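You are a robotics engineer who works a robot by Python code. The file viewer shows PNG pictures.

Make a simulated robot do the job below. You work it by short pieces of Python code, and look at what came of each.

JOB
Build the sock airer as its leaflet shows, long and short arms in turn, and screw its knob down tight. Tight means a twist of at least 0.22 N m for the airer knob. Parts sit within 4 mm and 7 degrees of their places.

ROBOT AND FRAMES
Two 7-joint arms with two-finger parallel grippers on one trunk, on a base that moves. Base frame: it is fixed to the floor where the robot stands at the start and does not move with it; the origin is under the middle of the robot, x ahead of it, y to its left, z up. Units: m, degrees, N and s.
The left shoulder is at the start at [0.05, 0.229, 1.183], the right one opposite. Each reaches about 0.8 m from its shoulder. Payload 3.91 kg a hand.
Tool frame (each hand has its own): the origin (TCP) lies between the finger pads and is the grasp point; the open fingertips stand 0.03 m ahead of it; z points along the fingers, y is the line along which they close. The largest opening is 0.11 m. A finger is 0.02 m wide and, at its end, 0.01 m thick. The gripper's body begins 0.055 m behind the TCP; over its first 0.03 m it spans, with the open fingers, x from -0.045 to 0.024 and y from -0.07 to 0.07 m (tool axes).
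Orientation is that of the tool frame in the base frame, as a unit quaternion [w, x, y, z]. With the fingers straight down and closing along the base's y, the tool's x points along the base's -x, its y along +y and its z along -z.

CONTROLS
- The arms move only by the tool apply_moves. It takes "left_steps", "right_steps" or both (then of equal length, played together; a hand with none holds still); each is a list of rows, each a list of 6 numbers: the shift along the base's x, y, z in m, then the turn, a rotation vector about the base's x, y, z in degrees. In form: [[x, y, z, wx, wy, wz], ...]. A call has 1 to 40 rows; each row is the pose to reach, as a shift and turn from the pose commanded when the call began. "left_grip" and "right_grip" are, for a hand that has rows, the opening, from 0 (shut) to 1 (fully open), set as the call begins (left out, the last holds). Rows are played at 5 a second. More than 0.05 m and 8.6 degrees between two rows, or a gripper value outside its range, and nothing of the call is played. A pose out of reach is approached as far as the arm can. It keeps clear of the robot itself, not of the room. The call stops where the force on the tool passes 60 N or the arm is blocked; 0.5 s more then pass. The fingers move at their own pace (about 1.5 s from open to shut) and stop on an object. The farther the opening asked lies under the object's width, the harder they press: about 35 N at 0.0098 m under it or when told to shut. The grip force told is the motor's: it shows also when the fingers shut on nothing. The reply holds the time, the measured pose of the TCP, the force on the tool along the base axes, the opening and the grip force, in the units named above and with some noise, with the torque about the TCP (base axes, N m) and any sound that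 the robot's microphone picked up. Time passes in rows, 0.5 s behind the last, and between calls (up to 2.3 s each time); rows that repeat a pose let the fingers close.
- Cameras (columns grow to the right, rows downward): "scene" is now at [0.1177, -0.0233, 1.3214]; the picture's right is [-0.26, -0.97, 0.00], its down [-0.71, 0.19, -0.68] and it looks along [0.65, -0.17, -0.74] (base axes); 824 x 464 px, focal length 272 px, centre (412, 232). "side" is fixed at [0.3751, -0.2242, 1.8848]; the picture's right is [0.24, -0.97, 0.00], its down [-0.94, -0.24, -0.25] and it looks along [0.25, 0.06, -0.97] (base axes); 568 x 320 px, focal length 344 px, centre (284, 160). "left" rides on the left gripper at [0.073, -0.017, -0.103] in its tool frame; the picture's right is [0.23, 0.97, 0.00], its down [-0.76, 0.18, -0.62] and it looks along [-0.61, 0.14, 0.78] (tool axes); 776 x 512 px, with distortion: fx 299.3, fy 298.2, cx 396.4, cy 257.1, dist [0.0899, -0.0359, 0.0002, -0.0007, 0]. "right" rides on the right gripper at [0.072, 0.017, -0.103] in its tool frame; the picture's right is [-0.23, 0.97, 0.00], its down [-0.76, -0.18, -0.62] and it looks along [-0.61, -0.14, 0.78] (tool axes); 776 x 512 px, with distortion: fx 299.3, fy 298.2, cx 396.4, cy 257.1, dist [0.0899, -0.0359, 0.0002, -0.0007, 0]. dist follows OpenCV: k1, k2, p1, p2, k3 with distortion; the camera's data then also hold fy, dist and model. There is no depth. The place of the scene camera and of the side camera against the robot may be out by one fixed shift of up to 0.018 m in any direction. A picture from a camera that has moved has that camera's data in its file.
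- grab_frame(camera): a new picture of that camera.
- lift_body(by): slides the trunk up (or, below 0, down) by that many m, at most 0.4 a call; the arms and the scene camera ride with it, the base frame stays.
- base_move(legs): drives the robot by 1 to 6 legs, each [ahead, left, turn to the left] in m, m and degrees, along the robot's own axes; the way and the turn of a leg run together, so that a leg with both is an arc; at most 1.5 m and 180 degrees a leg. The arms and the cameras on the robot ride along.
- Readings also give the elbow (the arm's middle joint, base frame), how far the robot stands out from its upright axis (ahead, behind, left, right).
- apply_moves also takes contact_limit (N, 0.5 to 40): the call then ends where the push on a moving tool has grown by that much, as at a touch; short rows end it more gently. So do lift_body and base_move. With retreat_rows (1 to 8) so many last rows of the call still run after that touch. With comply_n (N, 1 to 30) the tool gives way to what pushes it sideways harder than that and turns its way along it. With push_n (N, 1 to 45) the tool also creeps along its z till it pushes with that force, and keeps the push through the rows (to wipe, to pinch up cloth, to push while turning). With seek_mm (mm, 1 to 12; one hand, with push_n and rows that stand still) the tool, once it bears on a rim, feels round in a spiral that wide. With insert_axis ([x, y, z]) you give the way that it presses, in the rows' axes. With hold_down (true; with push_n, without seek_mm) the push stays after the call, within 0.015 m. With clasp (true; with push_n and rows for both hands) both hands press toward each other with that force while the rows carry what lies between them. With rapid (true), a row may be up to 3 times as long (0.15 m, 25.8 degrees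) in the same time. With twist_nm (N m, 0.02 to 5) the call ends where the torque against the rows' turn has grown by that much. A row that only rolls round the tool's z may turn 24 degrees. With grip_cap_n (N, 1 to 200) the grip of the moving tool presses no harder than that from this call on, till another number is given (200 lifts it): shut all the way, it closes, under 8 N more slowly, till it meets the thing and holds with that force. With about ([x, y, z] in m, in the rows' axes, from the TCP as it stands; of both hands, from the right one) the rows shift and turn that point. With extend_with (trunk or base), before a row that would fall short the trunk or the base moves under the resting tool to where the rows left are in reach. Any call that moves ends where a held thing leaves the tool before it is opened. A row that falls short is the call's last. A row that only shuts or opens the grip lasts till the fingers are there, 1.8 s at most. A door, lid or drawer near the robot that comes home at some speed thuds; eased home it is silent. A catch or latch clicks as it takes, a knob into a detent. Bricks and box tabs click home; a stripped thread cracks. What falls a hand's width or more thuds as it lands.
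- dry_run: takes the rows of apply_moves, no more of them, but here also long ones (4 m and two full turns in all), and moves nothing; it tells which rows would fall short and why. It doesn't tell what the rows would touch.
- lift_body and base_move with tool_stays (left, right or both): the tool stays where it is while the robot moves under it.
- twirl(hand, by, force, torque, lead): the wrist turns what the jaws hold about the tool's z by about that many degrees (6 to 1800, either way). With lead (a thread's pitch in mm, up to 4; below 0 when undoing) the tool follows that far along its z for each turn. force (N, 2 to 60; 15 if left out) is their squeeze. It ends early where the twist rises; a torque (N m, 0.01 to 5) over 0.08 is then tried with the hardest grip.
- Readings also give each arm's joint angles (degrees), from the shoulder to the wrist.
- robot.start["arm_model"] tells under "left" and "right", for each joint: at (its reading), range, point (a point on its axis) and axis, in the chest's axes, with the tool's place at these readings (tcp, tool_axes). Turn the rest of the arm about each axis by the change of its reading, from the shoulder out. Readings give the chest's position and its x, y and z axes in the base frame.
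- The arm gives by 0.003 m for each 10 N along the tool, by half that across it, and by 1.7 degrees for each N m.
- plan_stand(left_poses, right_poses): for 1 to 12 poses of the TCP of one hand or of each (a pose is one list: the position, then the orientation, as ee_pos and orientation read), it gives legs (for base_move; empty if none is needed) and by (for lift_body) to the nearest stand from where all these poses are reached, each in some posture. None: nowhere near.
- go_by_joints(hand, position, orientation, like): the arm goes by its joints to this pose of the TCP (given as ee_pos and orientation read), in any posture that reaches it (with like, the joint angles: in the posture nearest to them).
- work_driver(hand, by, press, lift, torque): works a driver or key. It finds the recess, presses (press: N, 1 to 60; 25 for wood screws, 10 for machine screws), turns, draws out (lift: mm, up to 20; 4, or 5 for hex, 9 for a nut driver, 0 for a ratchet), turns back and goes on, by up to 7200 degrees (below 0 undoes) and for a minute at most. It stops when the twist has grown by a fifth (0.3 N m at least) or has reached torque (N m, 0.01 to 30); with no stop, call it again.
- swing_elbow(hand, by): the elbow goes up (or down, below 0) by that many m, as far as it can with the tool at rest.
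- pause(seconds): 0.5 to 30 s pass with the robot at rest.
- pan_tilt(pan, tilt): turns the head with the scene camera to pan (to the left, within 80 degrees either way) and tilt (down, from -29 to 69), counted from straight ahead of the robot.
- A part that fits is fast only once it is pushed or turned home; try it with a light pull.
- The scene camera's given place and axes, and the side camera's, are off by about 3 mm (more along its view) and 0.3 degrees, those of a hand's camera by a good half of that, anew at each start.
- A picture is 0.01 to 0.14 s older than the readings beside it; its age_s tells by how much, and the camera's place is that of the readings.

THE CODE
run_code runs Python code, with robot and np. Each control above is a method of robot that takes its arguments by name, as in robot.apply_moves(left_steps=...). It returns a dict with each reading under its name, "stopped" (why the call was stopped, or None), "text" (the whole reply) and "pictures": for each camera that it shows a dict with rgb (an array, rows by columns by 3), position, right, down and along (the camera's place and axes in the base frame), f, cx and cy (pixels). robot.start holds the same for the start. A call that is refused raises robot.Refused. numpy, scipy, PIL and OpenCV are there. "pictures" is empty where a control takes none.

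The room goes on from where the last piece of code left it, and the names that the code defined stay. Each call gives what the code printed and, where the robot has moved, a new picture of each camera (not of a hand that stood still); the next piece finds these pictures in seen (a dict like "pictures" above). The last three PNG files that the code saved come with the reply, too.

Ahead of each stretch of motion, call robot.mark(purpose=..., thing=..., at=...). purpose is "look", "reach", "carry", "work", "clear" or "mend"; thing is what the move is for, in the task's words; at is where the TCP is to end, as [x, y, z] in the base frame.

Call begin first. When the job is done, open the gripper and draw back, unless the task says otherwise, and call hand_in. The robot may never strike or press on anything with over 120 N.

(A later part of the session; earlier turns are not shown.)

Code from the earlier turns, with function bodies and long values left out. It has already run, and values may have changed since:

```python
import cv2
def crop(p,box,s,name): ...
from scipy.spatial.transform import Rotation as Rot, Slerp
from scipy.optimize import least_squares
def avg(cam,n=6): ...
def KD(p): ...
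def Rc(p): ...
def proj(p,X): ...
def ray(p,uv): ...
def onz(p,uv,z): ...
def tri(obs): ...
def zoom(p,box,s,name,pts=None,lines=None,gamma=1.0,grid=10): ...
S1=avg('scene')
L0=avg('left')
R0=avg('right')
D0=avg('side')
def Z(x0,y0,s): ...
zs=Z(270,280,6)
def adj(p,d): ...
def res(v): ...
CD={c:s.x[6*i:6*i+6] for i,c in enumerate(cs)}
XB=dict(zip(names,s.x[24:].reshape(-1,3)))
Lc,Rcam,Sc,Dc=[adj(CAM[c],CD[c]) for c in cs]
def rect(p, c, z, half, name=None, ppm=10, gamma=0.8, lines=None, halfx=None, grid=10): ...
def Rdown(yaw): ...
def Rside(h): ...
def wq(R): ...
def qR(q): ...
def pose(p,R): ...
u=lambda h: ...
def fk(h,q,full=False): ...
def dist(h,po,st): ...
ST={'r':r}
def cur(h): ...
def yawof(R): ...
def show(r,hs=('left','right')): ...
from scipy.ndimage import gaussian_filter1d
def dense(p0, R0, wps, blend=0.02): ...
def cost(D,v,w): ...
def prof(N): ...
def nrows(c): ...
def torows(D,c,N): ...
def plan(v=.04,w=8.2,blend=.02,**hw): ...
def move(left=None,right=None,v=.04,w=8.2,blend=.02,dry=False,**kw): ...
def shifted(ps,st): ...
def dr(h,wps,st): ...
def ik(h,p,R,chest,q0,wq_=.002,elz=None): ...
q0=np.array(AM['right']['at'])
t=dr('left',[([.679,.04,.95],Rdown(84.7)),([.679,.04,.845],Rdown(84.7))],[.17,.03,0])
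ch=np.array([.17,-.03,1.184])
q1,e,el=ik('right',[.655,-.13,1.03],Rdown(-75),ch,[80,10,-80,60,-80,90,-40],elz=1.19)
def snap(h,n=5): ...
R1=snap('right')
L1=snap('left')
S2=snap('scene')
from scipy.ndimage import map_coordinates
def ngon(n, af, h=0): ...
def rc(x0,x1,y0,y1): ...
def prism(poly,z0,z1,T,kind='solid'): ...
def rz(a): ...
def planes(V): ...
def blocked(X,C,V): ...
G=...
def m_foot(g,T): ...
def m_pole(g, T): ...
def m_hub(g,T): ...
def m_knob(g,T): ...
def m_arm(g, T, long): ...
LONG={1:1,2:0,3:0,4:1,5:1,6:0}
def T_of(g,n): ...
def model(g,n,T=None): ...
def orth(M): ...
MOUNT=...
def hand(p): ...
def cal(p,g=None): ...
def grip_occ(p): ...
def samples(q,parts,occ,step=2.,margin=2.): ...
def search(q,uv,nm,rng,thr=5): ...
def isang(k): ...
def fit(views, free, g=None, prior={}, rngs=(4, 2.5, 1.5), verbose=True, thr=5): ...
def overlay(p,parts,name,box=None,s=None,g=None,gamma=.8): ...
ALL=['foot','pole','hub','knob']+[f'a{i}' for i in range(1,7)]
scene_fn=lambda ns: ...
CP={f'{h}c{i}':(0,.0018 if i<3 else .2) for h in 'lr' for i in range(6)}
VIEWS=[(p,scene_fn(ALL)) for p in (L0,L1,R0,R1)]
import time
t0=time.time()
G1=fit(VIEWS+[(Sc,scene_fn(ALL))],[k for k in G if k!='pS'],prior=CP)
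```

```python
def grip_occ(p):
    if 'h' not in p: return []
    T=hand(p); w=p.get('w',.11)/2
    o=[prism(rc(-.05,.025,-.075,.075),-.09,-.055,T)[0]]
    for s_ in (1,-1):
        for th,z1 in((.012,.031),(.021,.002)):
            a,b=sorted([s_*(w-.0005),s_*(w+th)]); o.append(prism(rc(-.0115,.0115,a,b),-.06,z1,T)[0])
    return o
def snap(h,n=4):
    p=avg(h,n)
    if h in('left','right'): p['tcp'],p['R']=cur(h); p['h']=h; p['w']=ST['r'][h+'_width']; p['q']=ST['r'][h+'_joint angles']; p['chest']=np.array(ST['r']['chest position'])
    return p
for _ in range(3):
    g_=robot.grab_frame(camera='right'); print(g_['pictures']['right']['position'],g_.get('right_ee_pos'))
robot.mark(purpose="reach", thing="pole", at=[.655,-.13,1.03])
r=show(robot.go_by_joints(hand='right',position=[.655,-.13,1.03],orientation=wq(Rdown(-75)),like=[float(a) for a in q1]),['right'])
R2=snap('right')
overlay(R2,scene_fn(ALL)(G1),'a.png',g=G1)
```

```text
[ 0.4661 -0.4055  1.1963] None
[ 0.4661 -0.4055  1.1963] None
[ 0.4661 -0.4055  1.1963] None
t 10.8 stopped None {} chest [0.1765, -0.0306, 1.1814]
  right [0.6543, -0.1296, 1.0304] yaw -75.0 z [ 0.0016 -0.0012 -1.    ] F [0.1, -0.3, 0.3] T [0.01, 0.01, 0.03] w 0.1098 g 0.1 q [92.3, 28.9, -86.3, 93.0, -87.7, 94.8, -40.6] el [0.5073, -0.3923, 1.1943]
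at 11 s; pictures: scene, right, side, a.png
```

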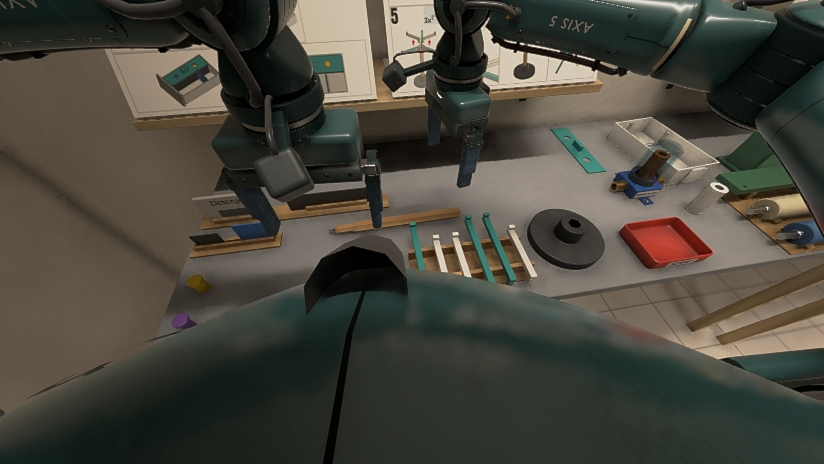

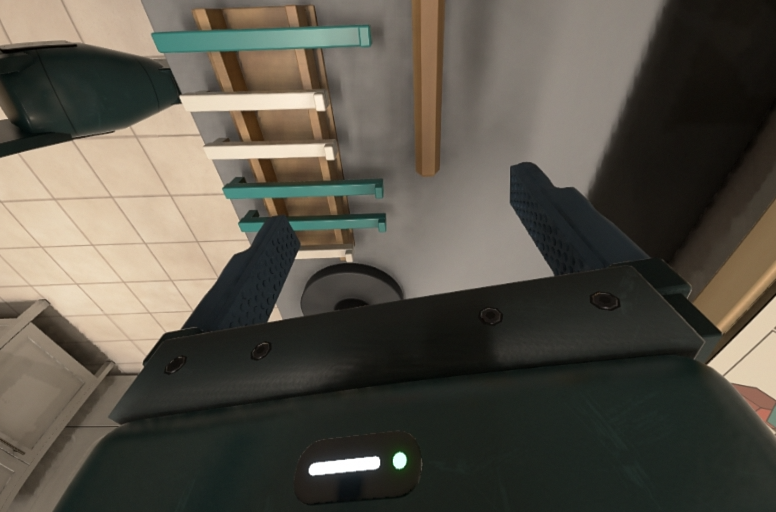

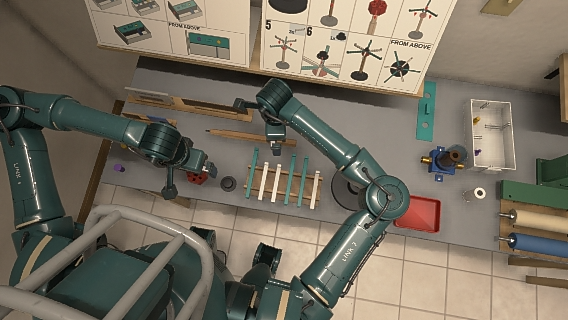

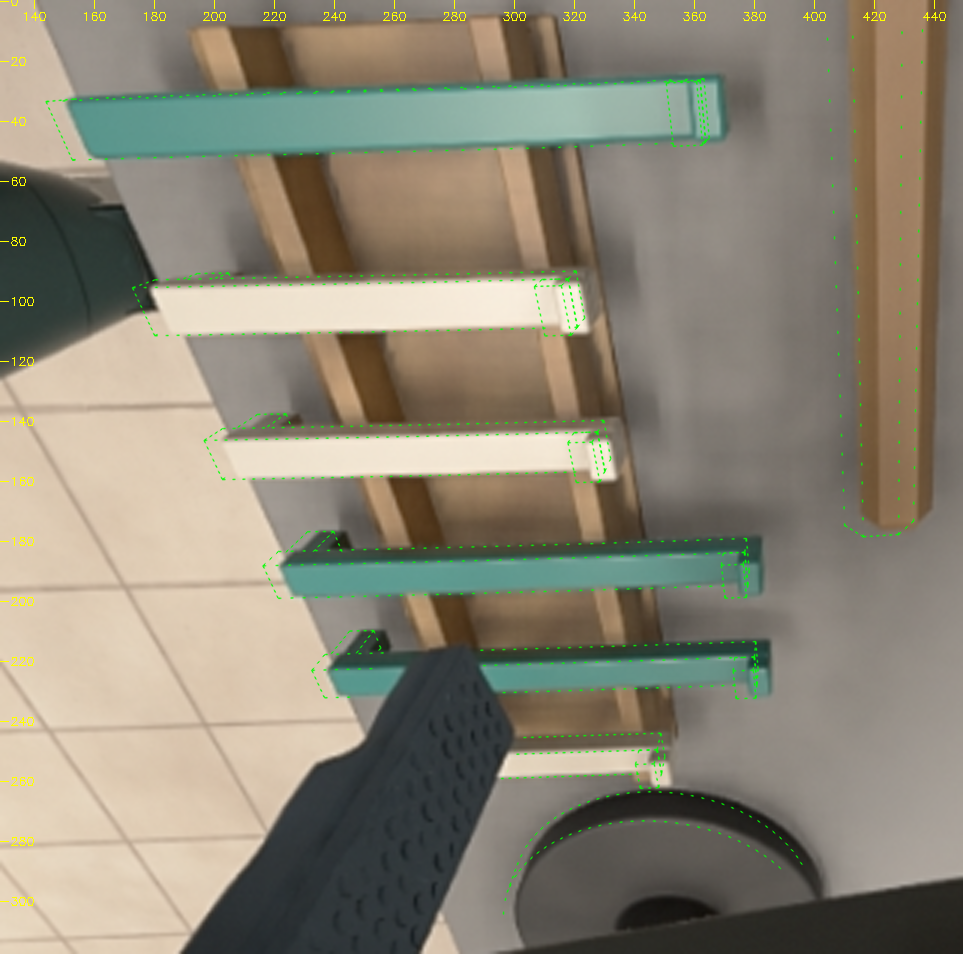

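```python
def hand0(p):
    if '_h' not in p:
        t,M=MOUNT[p['h']]; R=Rc(p).T@M; a=p['position']-R@t
        p['_h']=((a+p['tcp'])/2,orth(R+p['R'].as_matrix()))
    return p['_h']
def hand(p,g=None):
    t,R=hand0(p)
    if g is not None and p.get('id') and p['id']+'t0' in g:
        n=p['id']; t=t+[g[f'{n}t{i}'] for i in range(3)]; R=cv2.Rodrigues(np.radians([g[f'{n}r{i}'] for i in range(3)]))[0]@R
    return t,R
def cal(p,g=None):
    g=g or G
    if 'h' not in p:
        n=p.get('id')
        if n and n+'t0' in g: return adj(p,np.r_[[g[f'{n}t{i}'] for i in range(3)],np.radians([g[f'{n}r{i}'] for i in range(3)])])
        return p
    d=np.array([g[f"{p['h'][0]}c{i}"] for i in range(6)]); t,R=hand(p,g); m,M=MOUNT[p['h']]
    q=dict(p); q['position']=t+R@(m+d[:3]); q['right'],q['down'],q['along']=M@cv2.Rodrigues(np.radians(d[3:]))[0].T@R.T
    k=1+g.get(p['h'][0]+'F',0); q['f']=p['f']*k; q['fy']=p['fy']*k
    return q
def addview(p,n,g,st=.0006,sr=.07):
    p['id']=n; pr={}
    for i in range(3):
        g.setdefault(f'{n}t{i}',0.); g.setdefault(f'{n}r{i}',0.); pr[f'{n}t{i}']=(0,st); pr[f'{n}r{i}']=(0,sr)
    return pr
PR=dict(CP); G['lF']=G['rF']=0.; PR['lF']=PR['rF']=(0,.003)
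for n,p in(('L0',L0),('L1',L1),('R0',R0),('R1',R1),('R2',R2)): PR.update(addview(p,n,G))
for n,p,c in (('S1',S1,'S1'),('D0',D0,'D')):
    PR.update(addview(p,n,G,.012,.3))
    for i in range(3): G[f'{n}t{i}']=CD[c][i]; G[f'{n}r{i}']=np.degrees(CD[c][3+i])
G.update(gL=.021,aH=.011,kT=.003,kH=.026)
VIEWS=[(p,scene_fn(ALL)) for p in (L0,L1,R0,R1,R2,S1)]+[(D0,scene_fn([n for n in ALL if n!='hub']))]
t0=time.time()
G2=fit(VIEWS,[k for k in G if k!='pS'],prior=PR,rngs=(4,2.5,1.5)); print(time.time()-t0)
overlay(L0,scene_fn(ALL)(G2),'a.png',g=G2); overlay(R2,scene_fn(ALL)(G2),'b.png',g=G2); overlay(R1,scene_fn(ALL)(G2),'c.png',g=G2)
```

```text
n,med: [(1484, 0.16), (1499, 0.17), (742, 0.15), (1016, 0.16), (1065, 0.18), (902, 0.19), (695, 0.21)]
{'zt': 819.02, 'fx': 600.15, 'fy': -391.93, 'fh': 34.2, 'fD': 148.23, 'fz1': 19.86, 'fB': 51.7, 'fz2': 55.36, 'fH': 22.01, 'px': 689.39, 'py': -181.41, 'ph': 95.82, 'pAF': 21.46, 'pL': 238.01, 'pAF2': 14.99, 'pL2': 40.1, 'hx': 514.88, 'hy': 90.96, 'hh': -0.42, 'hAF': 55.95, 'hH': 29.58, 'hI': 16.11, 'hR': 18.94, 'hA': 9.46, 'hB': 8.45, 'kx': 513.15, 'ky': -8.98, 'kh': -2.51, 'kD': 50.83, 'kT': 1.01, 'kAF': 28.18, 'kH': 23.19, 'aW': 11.43, 'aH': 10.64, 'aZ': 43.39, 'aL': 153.52, 'aS': 113.64, 'gA': 8.82, 'gB': 7.85, 'gL': 19.94, 'g0': -0.17, 'tL': 7.03, 'tH': 8.76, 'a1x': 481.59, 'a1y': -81.44, 'a1h': 4.32, 'a2x': 484.56, 'a2y': -120.19, 'a2h': 4.47, 'a3x': 487.64, 'a3y': -159.03, 'a3h': 4.51, 'a4x': 490.81, 'a4y': -197.91, 'a4h': 4.54, 'a5x': 493.88, 'a5y': -236.67, 'a5h': 4.51, 'a6x': 496.86, 'a6y': -275.4, 'a6h': 4.46, 'lc0': -2.21, 'lc1': -0.46, 'lc2': 1.16, 'lc3': -0.01, 'lc4': -0.07, 'lc5': -0.04, 'rc0': 1.65, 'rc1': -0.27, 'rc2': -1.89, 'rc3': -0.02, 'rc4': -0.06, 'rc5': -0.1, 'lF': -0.94, 'rF': 6.01, 'L0t0': -0.02, 'L0r0': 0.02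, 'L0t1': -0.49, 'L0r1': -0.01, 'L0t2': 0.33, 'L0r2': 0.0, 'L1t0': 0.25, 'L1r0': -0.02, 'L1t1': 0.43, 'L1r1': 0.01, 'L1t2': -0.46, 'L1r2': 0.01, 'R0t0': -0.25, 'R0r0': -0.05, 'R0t1': 0.2, 'R0r1': 0.01, 'R0t2': 0.19, 'R0r2': -0.03, 'R1t0': 0.12, 'R1r0': 0.02, 'R1t1': -0.18, 'R1r1': -0.01, 'R1t2': -0.01, 'R1r2': -0.03, 'R2t0': -0.06, 'R2r0': -0.0, 'R2t1': 0.03, 'R2r1': -0.03, 'R2t2': 0.03, 'R2r2': 0.08, 'S1t0': -6.74, 'S1r0': -0.0, 'S1t1': -1.04, 'S1r1': 0.07, 'S1t2': -19.54, 'S1r2': -0.11, 'D0t0': -8.76, 'D0r0': -0.23, 'D0t1': 1.47, 'D0r1': 0.19, 'D0t2': -12.83, 'D0r2': 0.18}
33.310147523880005
at 11 s; pictures: a.png, b.png, c.png
```

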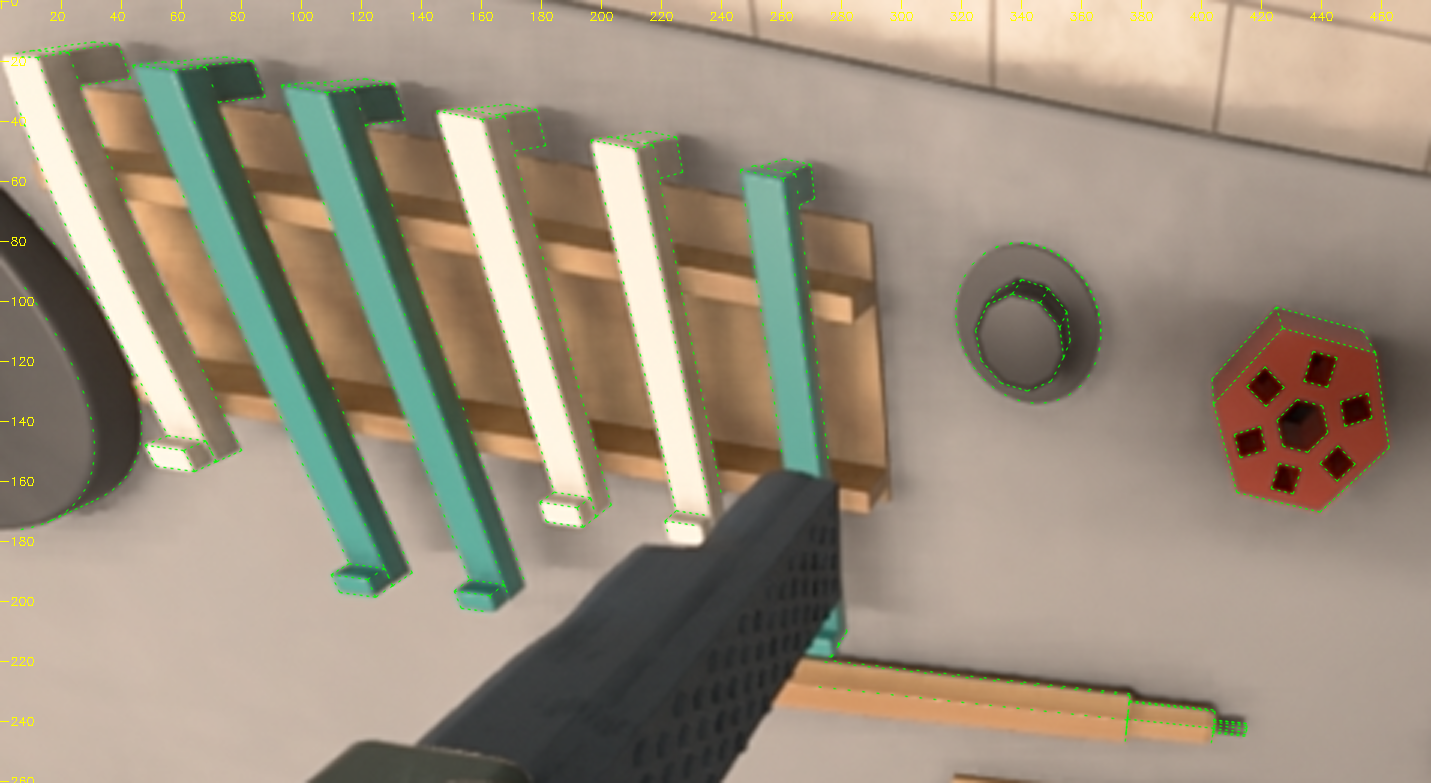

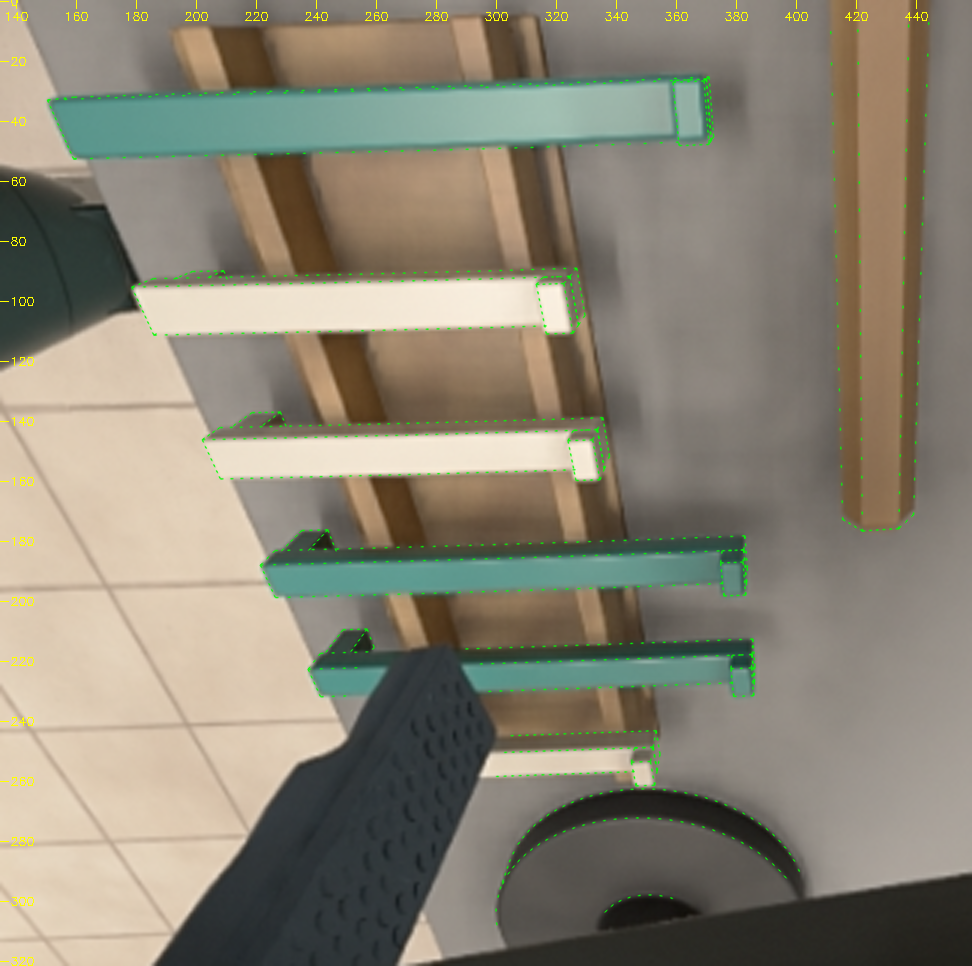

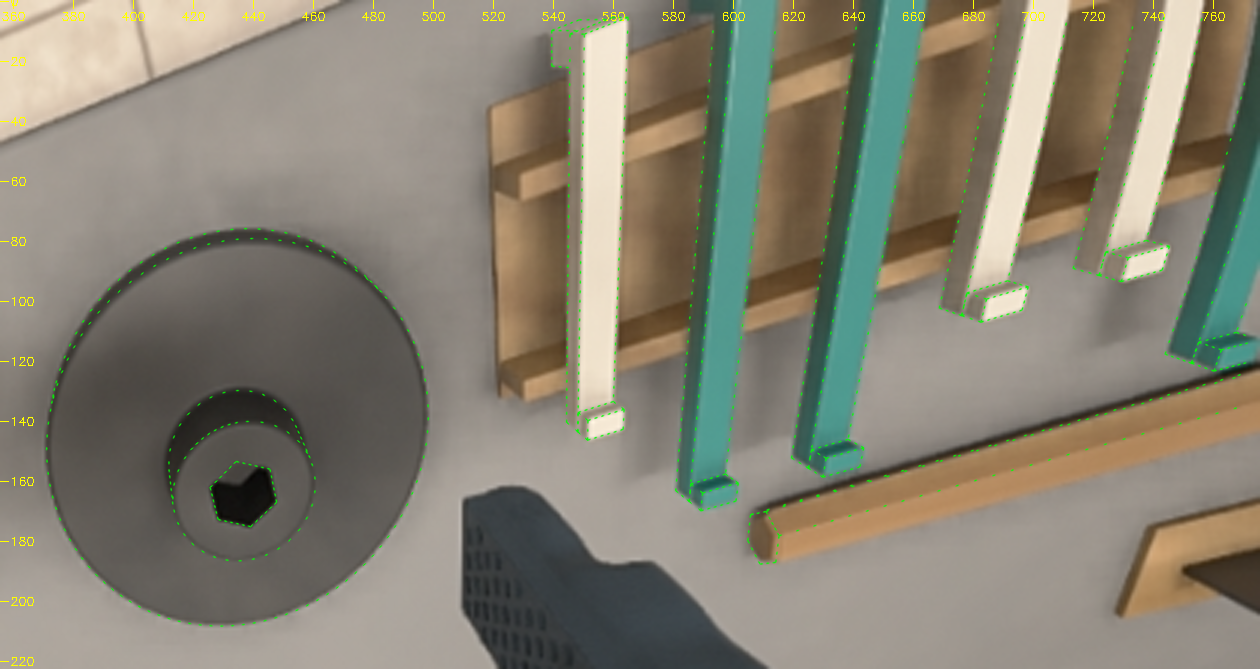

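```python
G=G2
q=cal(S1); d=ray(q,zs(425,76))[0]
for x in (.73,.75): print('panel top',q['position']+d*(x-q['position'][0])/d[0])
gp=np.array([G['px'],G['py'],0])+.14*u(G['ph']); print(gp)
Rg=Rdown(G['ph']-180)
robot.mark(purpose="reach", thing="pole", at=[gp[0],gp[1],.852])
r=move(right=[(gp+[0,0,.93],Rg),(gp+[0,0,.882],Rg)],right_grip=.38)
R3=snap('right')
overlay(R3,scene_fn(ALL)(G),'a.png')
```

```text
panel top [0.73   0.0059 0.8817]
panel top [0.75   0.007  0.8665]
[ 0.6752 -0.0421  0.    ]
t 12.5 stopped None {"right joints allow a turn about the tool's z of": [230.0, -140.0]} chest [0.1766, -0.0306, 1.1814]
  right [0.6752, -0.0413, 0.8813] yaw -84.0 z [-0.0003  0.0057 -1.    ] F [0.0, 0.2, 0.5] T [0.04, 0.0, 0.02] w 0.0415 g 0.1 q [78.8, 11.4, -94.0, 74.5, -98.9, 80.9, -31.7] el [0.5304, -0.3018, 1.1211]
at 13 s; pictures: scene, right, side, a.png
```

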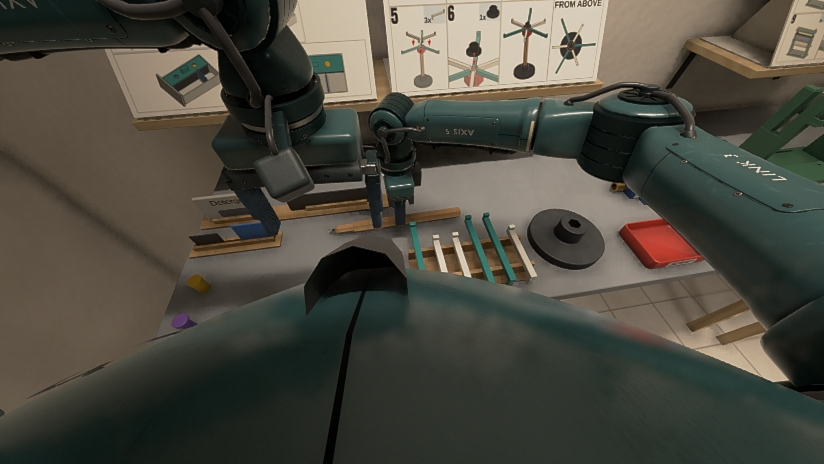

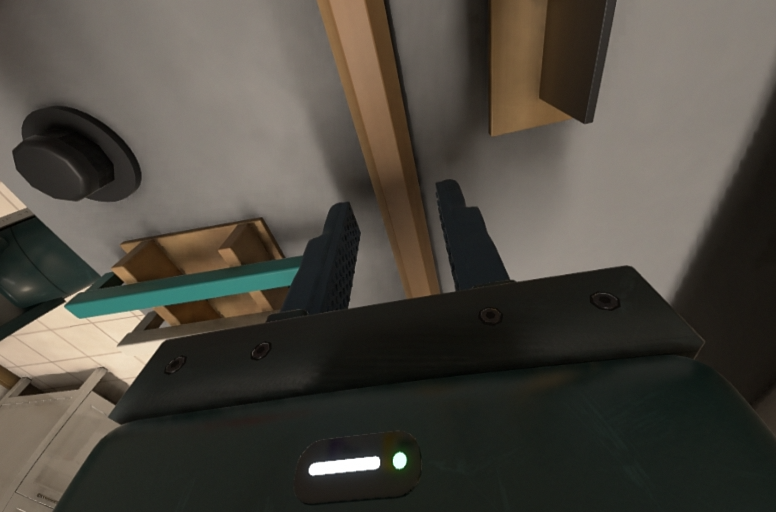

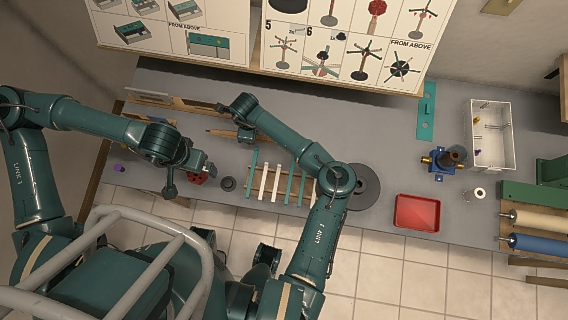

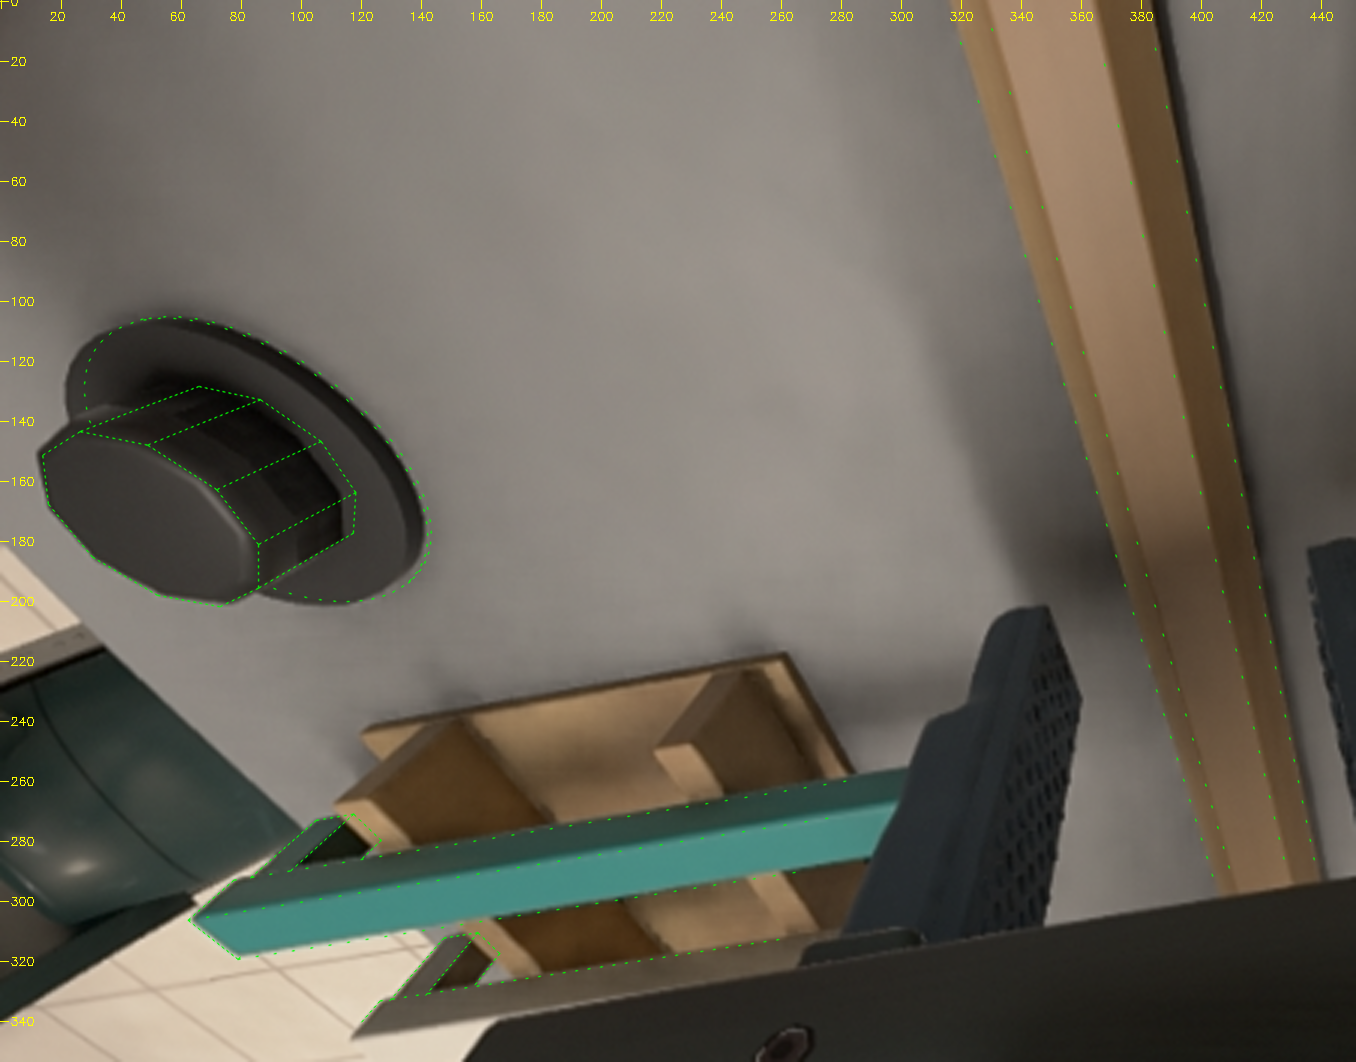

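```python
PR.update(addview(R3,'R3',G)); VIEWS.append((R3,scene_fn(ALL))); G['kT']=.004; G['kD']=.0505
G=fit(VIEWS,[k for k in G if k!='pS'],prior=PR,rngs=(2.5,1.5))
def fingers(p):
    T=hand(p,G); w=p.get('w',.11)/2; q=cal(p); L=[]
    for s_ in(1,-1):
        X=np.array([[.01,s_*w,-.03],[.01,s_*w,.03],[-.01,s_*w,.03],[-.01,s_*w,-.03]]); L.append(proj(q,X@T[1].T+T[0]))
        X=np.array([[.01,s_*w,.03],[.01,s_*(w+.01),.03],[.01,s_*(w+.01),0]]); L.append(proj(q,X@T[1].T+T[0]))
    return L
zoom(R3,(270,165,530,320),6,'a.png',lines=fingers(R3),gamma=.5)
zoom(R2,(180,140,660,340),3,'b.png',lines=fingers(R2),gamma=.5,grid=20)
```

```text
n,med: [(1487, 0.17), (1497, 0.17), (750, 0.14), (1020, 0.16), (1067, 0.17), (903, 0.19), (695, 0.22), (529, 0.2)]
{'zt': 818.77, 'fx': 600.12, 'fy': -391.92, 'fh': 34.33, 'fD': 148.44, 'fz1': 19.88, 'fB': 51.73, 'fz2': 55.44, 'fH': 22.02, 'px': 689.52, 'py': -181.03, 'ph': 95.8, 'pAF': 21.6, 'pL': 238.18, 'pAF2': 15.18, 'pL2': 40.12, 'hx': 514.84, 'hy': 91.56, 'hh': -0.43, 'hAF': 55.96, 'hH': 29.7, 'hI': 16.12, 'hR': 18.94, 'hA': 9.47, 'hB': 8.45, 'kx': 512.45, 'ky': -8.32, 'kh': -3.69, 'kD': 49.81, 'kT': 4.65, 'kAF': 29.14, 'kH': 23.05, 'aW': 11.45, 'aH': 10.65, 'aZ': 43.42, 'aL': 153.67, 'aS': 113.71, 'gA': 8.81, 'gB': 7.76, 'gL': 19.98, 'g0': -0.19, 'tL': 7.01, 'tH': 8.8, 'a1x': 481.47, 'a1y': -80.96, 'a1h': 4.39, 'a2x': 484.51, 'a2y': -119.77, 'a2h': 4.47, 'a3x': 487.57, 'a3y': -158.65, 'a3h': 4.5, 'a4x': 490.74, 'a4y': -197.58, 'a4h': 4.52, 'a5x': 493.81, 'a5y': -236.39, 'a5h': 4.5, 'a6x': 496.79, 'a6y': -275.2, 'a6h': 4.46, 'lc0': -2.02, 'lc1': 0.24, 'lc2': 1.11, 'lc3': 0.01, 'lc4': -0.08, 'lc5': -0.03, 'rc0': 1.75, 'rc1': -0.48, 'rc2': -1.8, 'rc3': -0.06, 'rc4': -0.08, 'rc5': -0.08, 'lF': -0.68, 'rF': 4.55, 'L0t0': -0.03, 'L0r0':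 0.02, 'L0t1': -0.44, 'L0r1': -0.01, 'L0t2': 0.33, 'L0r2': -0.0, 'L1t0': 0.25, 'L1r0': -0.02, 'L1t1': 0.47, 'L1r1': 0.01, 'L1t2': -0.46, 'L1r2': 0.01, 'R0t0': -0.31, 'R0r0': -0.05, 'R0t1': 0.05, 'R0r1': 0.03, 'R0t2': 0.1, 'R0r2': 0.02, 'R1t0': 0.15, 'R1r0': -0.0, 'R1t1': -0.13, 'R1r1': 0.0, 'R1t2': -0.05, 'R1r2': -0.02, 'R2t0': 0.09, 'R2r0': -0.01, 'R2t1': 0.31, 'R2r1': -0.04, 'R2t2': -0.04, 'R2r2': 0.1, 'S1t0': -7.26, 'S1r0': -0.02, 'S1t1': -0.03, 'S1r1': 0.05, 'S1t2': -19.39, 'S1r2': -0.15, 'D0t0': -8.99, 'D0r0': -0.12, 'D0t1': -0.2, 'D0r1': 0.21, 'D0t2': -10.51, 'D0r2': 0.18, 'R3t0': -0.11, 'R3r0': -0.01, 'R3t1': -0.25, 'R3r1': -0.03, 'R3t2': 0.19, 'R3r2': -0.08}
at 13 s; pictures: a.png, b.png
```

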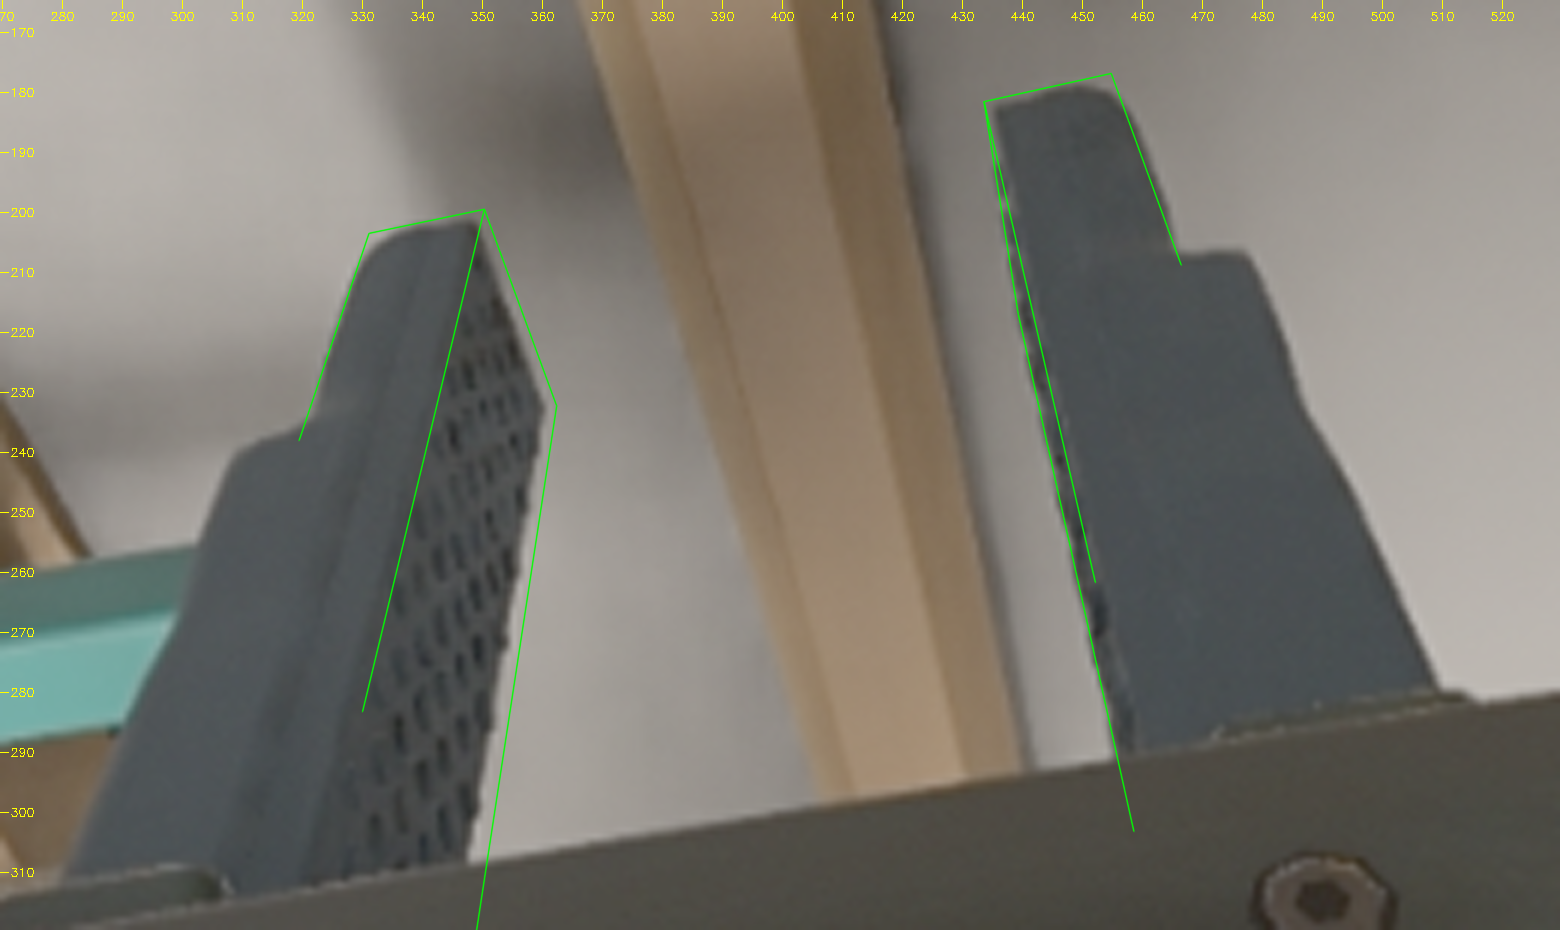

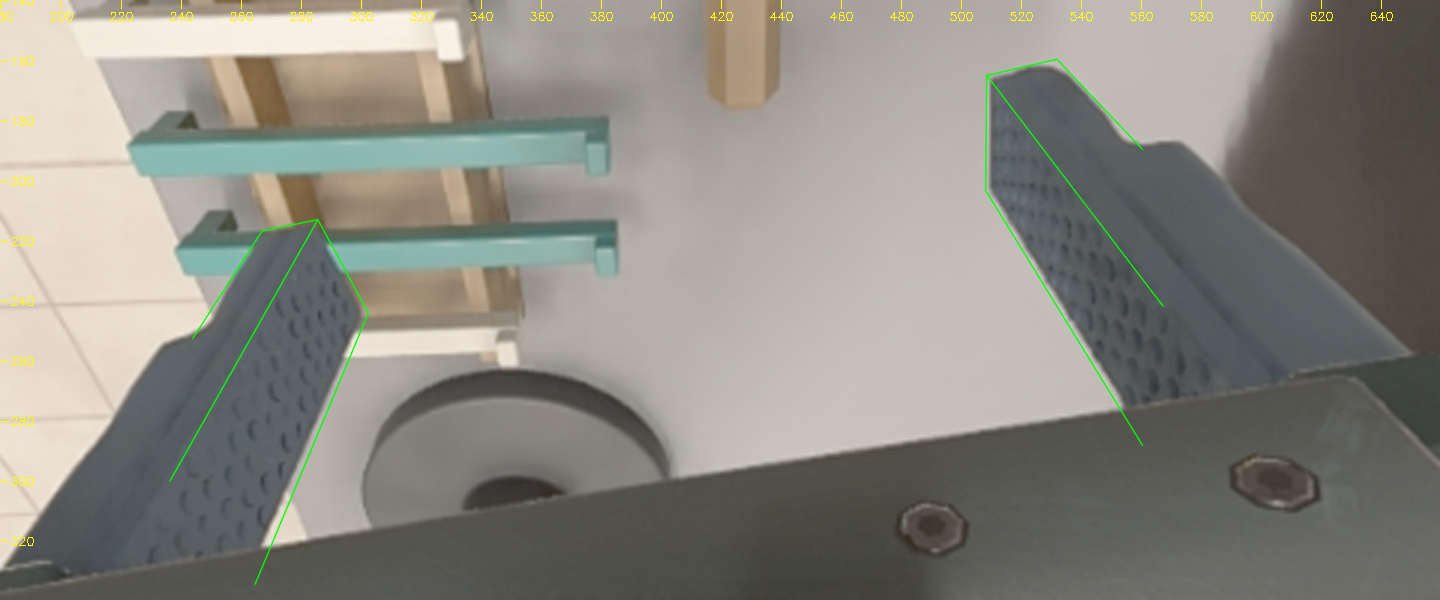

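```python
REF={}
def raw(h): r=ST['r']; return np.array(r[h+'_ee_pos']),qR(r[h+'_orientation'])
def cur(h):
    p,R=raw(h); s=REF.get(h)
    if s is not None and np.linalg.norm(s['tcp']-p)<.00035:
        t,M=hand(s,G); return t+(p-s['tcp']),Rot.from_matrix(M)
    return p,R
def snap(h,n=4):
    p=avg(h,n)
    if h in('left','right'): p['tcp'],p['R']=raw(h); p['h']=h; p['w']=ST['r'][h+'_width']; p['q']=ST['r'][h+'_joint angles']; p['chest']=np.array(ST['r']['chest position']); REF[h]=p
    return p
REF['right']=R3
def grip(h,o,n=1,**kw): return show(robot.apply_moves(**{h+'_steps':[[0]*6]*n,h+'_grip':o},**kw),[h])
gp=np.array([G['px'],G['py'],0])+.14*u(G['ph']); Rg=Rdown(G['ph']-180)
r=move(right=[(gp+[0,0,.851],Rg)],v=.012,contact_limit=6)
if r['stopped'] is None:
    r=grip('right',0)
    R4=snap('right'); overlay(R4,scene_fn(ALL)(G),'a.png')
```

```text
t 14.2 stopped None {"right joints allow a turn about the tool's z of": [210.0, -140.0]} chest [0.1765, -0.0306, 1.1814]
  right [0.6775, -0.0419, 0.8517] yaw -84.0 z [-0.0027 -0.003  -1.    ] F [1.0, 0.8, 0.2] T [-0.02, -0.01, -0.01] w 0.0415 g 0.0 q [76.3, 10.2, -95.5, 71.3, -100.6, 78.5, -33.0] el [0.5242, -0.2948, 1.1067]
t 15.0 stopped None {'left_mean force': [0.26, 0.25, -0.25], 'right_mean force': [-0.14, 0.08, 0.05], "right joints allow a turn about the tool's z of": [210.0, -140.0]} chest [0.1765, -0.0307, 1.1814]
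  right [0.6775, -0.0419, 0.8514] yaw -84.0 z [ 0.0003 -0.0057 -1.    ] F [0.0, -0.1, 0.0] T [-0.02, 0.01, 0.0] w 0.0241 g 34.5 q [76.3, 10.2, -95.6, 71.3, -100.6, 78.5, -32.9] el [0.5255, -0.2908, 1.1036]
at 15 s; pictures: scene, right, side, a.png
```

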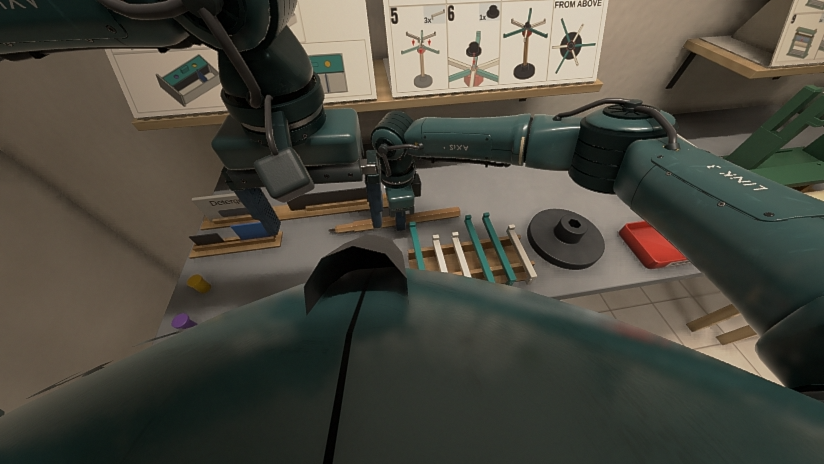

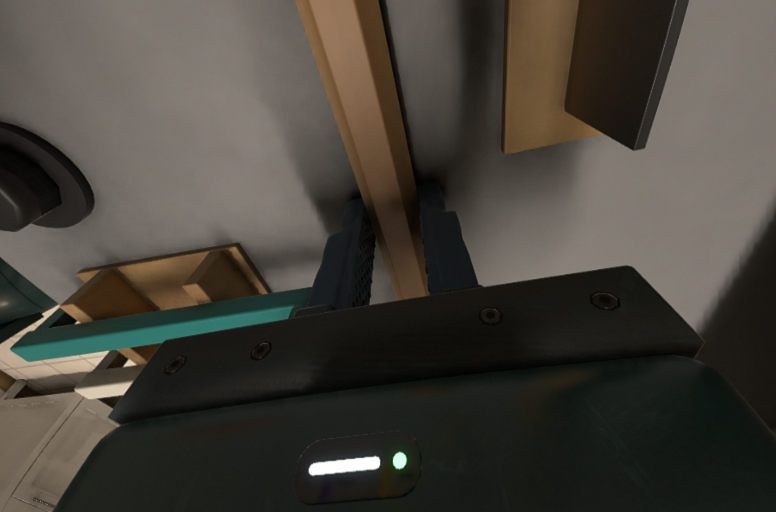

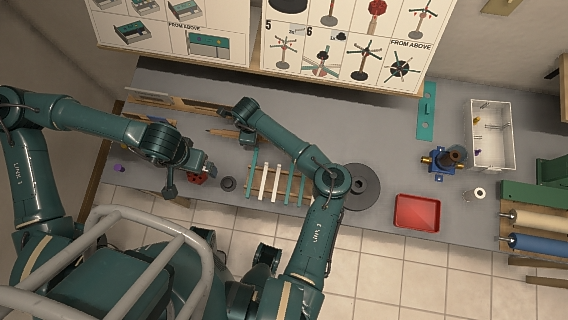

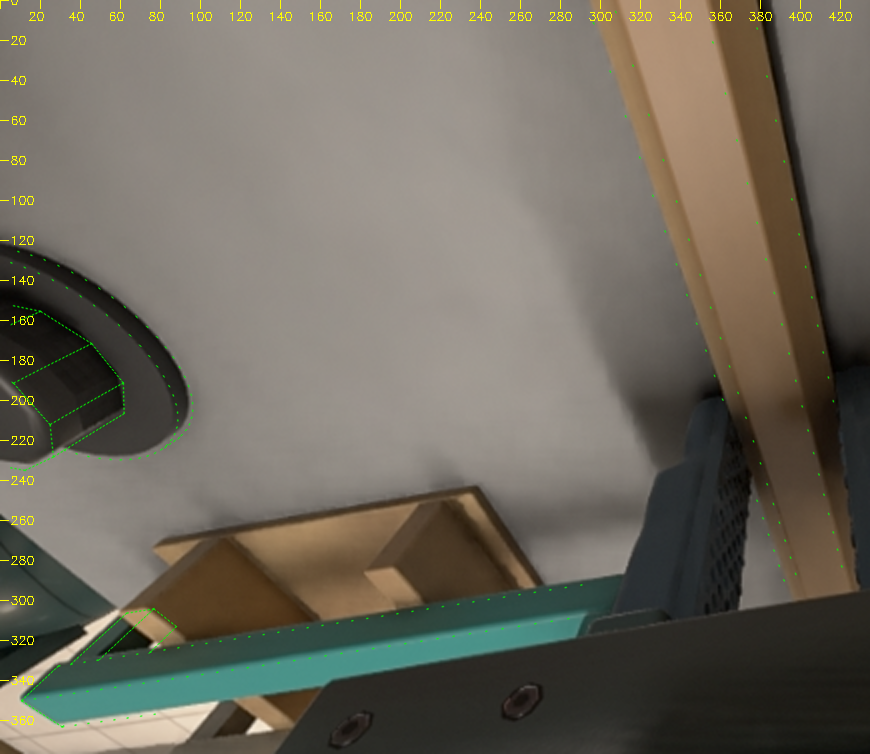

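```python
def Tin(g,n): # pose of a held part in the tool frame
    return np.array([g[f'{n}t{i}'] for i in range(3)]),cv2.Rodrigues(np.radians([g[f'{n}r{i}'] for i in range(3)]))[0]@INR[n]
INR={}
def set_in(n,part,p):
    t,R=hand(p,G); a,M=T_of(G,part); INR[n]=R.T@M
    for i in range(3): G[f'{n}t{i}']=(R.T@(a-t))[i]; G[f'{n}r{i}']=0.
def held(p,n,part):
    def fn(g):
        t,R=hand(p,g); a,M=Tin(g,n); return model(g,part,(t+R@a,R@M))
    return fn
set_in('P','pole',R4); print(Tin(G,'P'))
FB=np.array([G['fx'],G['fy'],G['zt']+G['fz2']])
def tool_for(n,pos,M):
    a,Mi=Tin(G,n); R=M@Mi.T; return np.array(pos)-R@a,Rot.from_matrix(R)
Mp=rz(G['fh']+180)
tp,Rp_=tool_for('P',FB+[0,0,.012],Mp); print(tp,Rp_.as_matrix())
p0,R0_=cur('right')
mid=Slerp([0,1],Rot.concatenate([R0_,Rp_]))
wps=[(p0+[0,0,.07],R0_),(np.array([.64,-.2,1.02]),mid(.45)),(tp+[0,0,.03],Rp_),(tp,Rp_)]
move(right=wps,dry=True,blend=.03)
a,_=Tin(G,'P')
for row in plan(right=wps,blend=.03)['right_steps']:
    R_=Rot.from_rotvec(row[3:],degrees=True)*R0_; print(p0+row[:3],p0+row[:3]+R_.apply(a))
```

```text
(array([-0.1397, -0.0015,  0.0223]), array([[-0.0046, -0.0026,  1.    ],
       [-0.0024,  1.    ,  0.0026],
       [-1.    , -0.0023, -0.0046]]))
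[ 0.5829 -0.4051  1.026 ] [[ 0.0023  0.5659  0.8245]
 [ 0.0047 -0.8245  0.5659]
 [ 1.      0.0026 -0.0046]]
17 rows: every row is in reach
[ 0.6766 -0.0418  0.8649] [ 0.6895 -0.181   0.8433]
[ 0.6766 -0.042   0.8957] [ 0.6894 -0.1812  0.874 ]
[ 0.6733 -0.0562  0.9297] [ 0.6822 -0.1943  0.8999]
[ 0.667  -0.0832  0.9471] [ 0.6691 -0.2174  0.9021]
[ 0.6608 -0.1102  0.9639] [ 0.6573 -0.2383  0.904 ]
[ 0.6545 -0.1372  0.9808] [ 0.6466 -0.2573  0.9064]
[ 0.6483 -0.1642  0.9976] [ 0.6373 -0.2744  0.9096]
[ 0.642  -0.1913  1.014 ] [ 0.6292 -0.29    0.9135]
[ 0.6346 -0.2193  1.0233] [ 0.6216 -0.3051  0.9116]
[ 0.6267 -0.2479  1.0284] [ 0.6148 -0.3196  0.907 ]
[ 0.6187 -0.2766  1.0334] [ 0.6093 -0.3333  0.9042]
[ 0.6107 -0.3052  1.0385] [ 0.6052 -0.3464  0.9032]
[ 0.6028 -0.3338  1.0435] [ 0.6024 -0.3592  0.9043]
[ 0.5948 -0.3625  1.0485] [ 0.6007 -0.372   0.9075]
[ 0.5868 -0.3911  1.0529] [ 0.6001 -0.3852  0.9121]
[ 0.5831 -0.4046  1.037 ] [ 0.6001 -0.3917  0.8972]
[ 0.5829 -0.4051  1.026 ] [ 0.6001 -0.3919  0.8862]
at 15 s; pictures: scene, side
```

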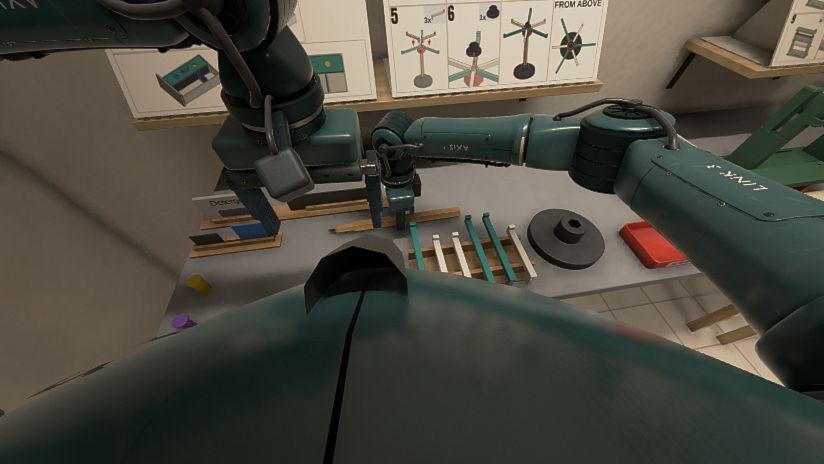

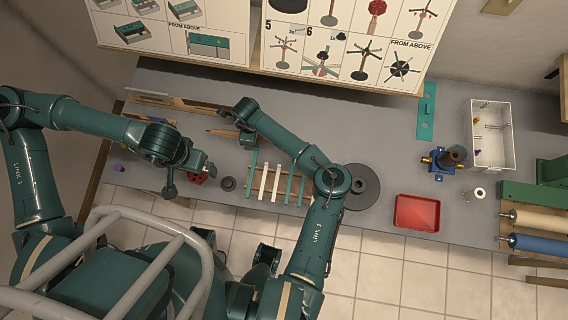

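```python
G['Pt1']=0.
G=fit([(R4,held(R4,'P','pole'))],['Pt1','Pt2','Pr0','Pr1','Pr2'],prior={'Pt2':(G['Pt2'],.0005),'Pr1':(0,.15),'Pt1':(0,.0005)})
tp,Rp_=tool_for('P',FB+[0,0,.012],Mp); mid=Slerp([0,1],Rot.concatenate([R0_,Rp_]))
wps=[(p0+[0,0,.08],R0_),(np.array([.64,-.2,1.03]),mid(.45)),(tp+[0,0,.03],Rp_),(tp,Rp_)]
robot.mark(purpose="carry", thing="pole", at=list(tp))
r=move(right=wps,blend=.03,w=7)
R5=snap('right'); S3=snap('scene'); D3=snap('side')
Gx=fit([(R5,held(R5,'P','pole'))],['Pt1','Pt2','Pr0','Pr1','Pr2'],prior={'Pt2':(G['Pt2'],.0005),'Pr1':(0,.15),'Pt1':(0,.0005)})
S3['id']='S1'; D3['id']='D0'
parts=held(R5,'P','pole')(Gx)+model(G,'foot')
overlay(S3,parts,'a.png'); overlay(D3,parts,'b.png')
```

```text
n,med: [(67, 0.24)]
{'Pt1': -0.42, 'Pt2': 22.13, 'Pr0': 0.44, 'Pr1': 0.04, 'Pr2': -0.09}
t 19.5 stopped None {"right joints allow a turn about the tool's z of": [330.0, -70.0]} chest [0.1767, -0.0301, 1.1839]
  right [0.5824, -0.4031, 1.0248] yaw -136.4 z [ 0.8285  0.5599 -0.0062] F [-0.9, -0.1, -1.1] T [-0.02, 0.03, 0.0] w 0.0241 g 35.0 q [104.8, 107.1, -132.8, 116.3, 30.2, 29.6, -142.0] el [0.1573, -0.5601, 1.1518]
n,med: [(42, 0.14)]
{'Pt1': -0.08, 'Pt2': 21.82, 'Pr0': -0.07, 'Pr1': 0.08, 'Pr2': -0.2}
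at 20 s; pictures: scene, right, side, a.png, b.png
```

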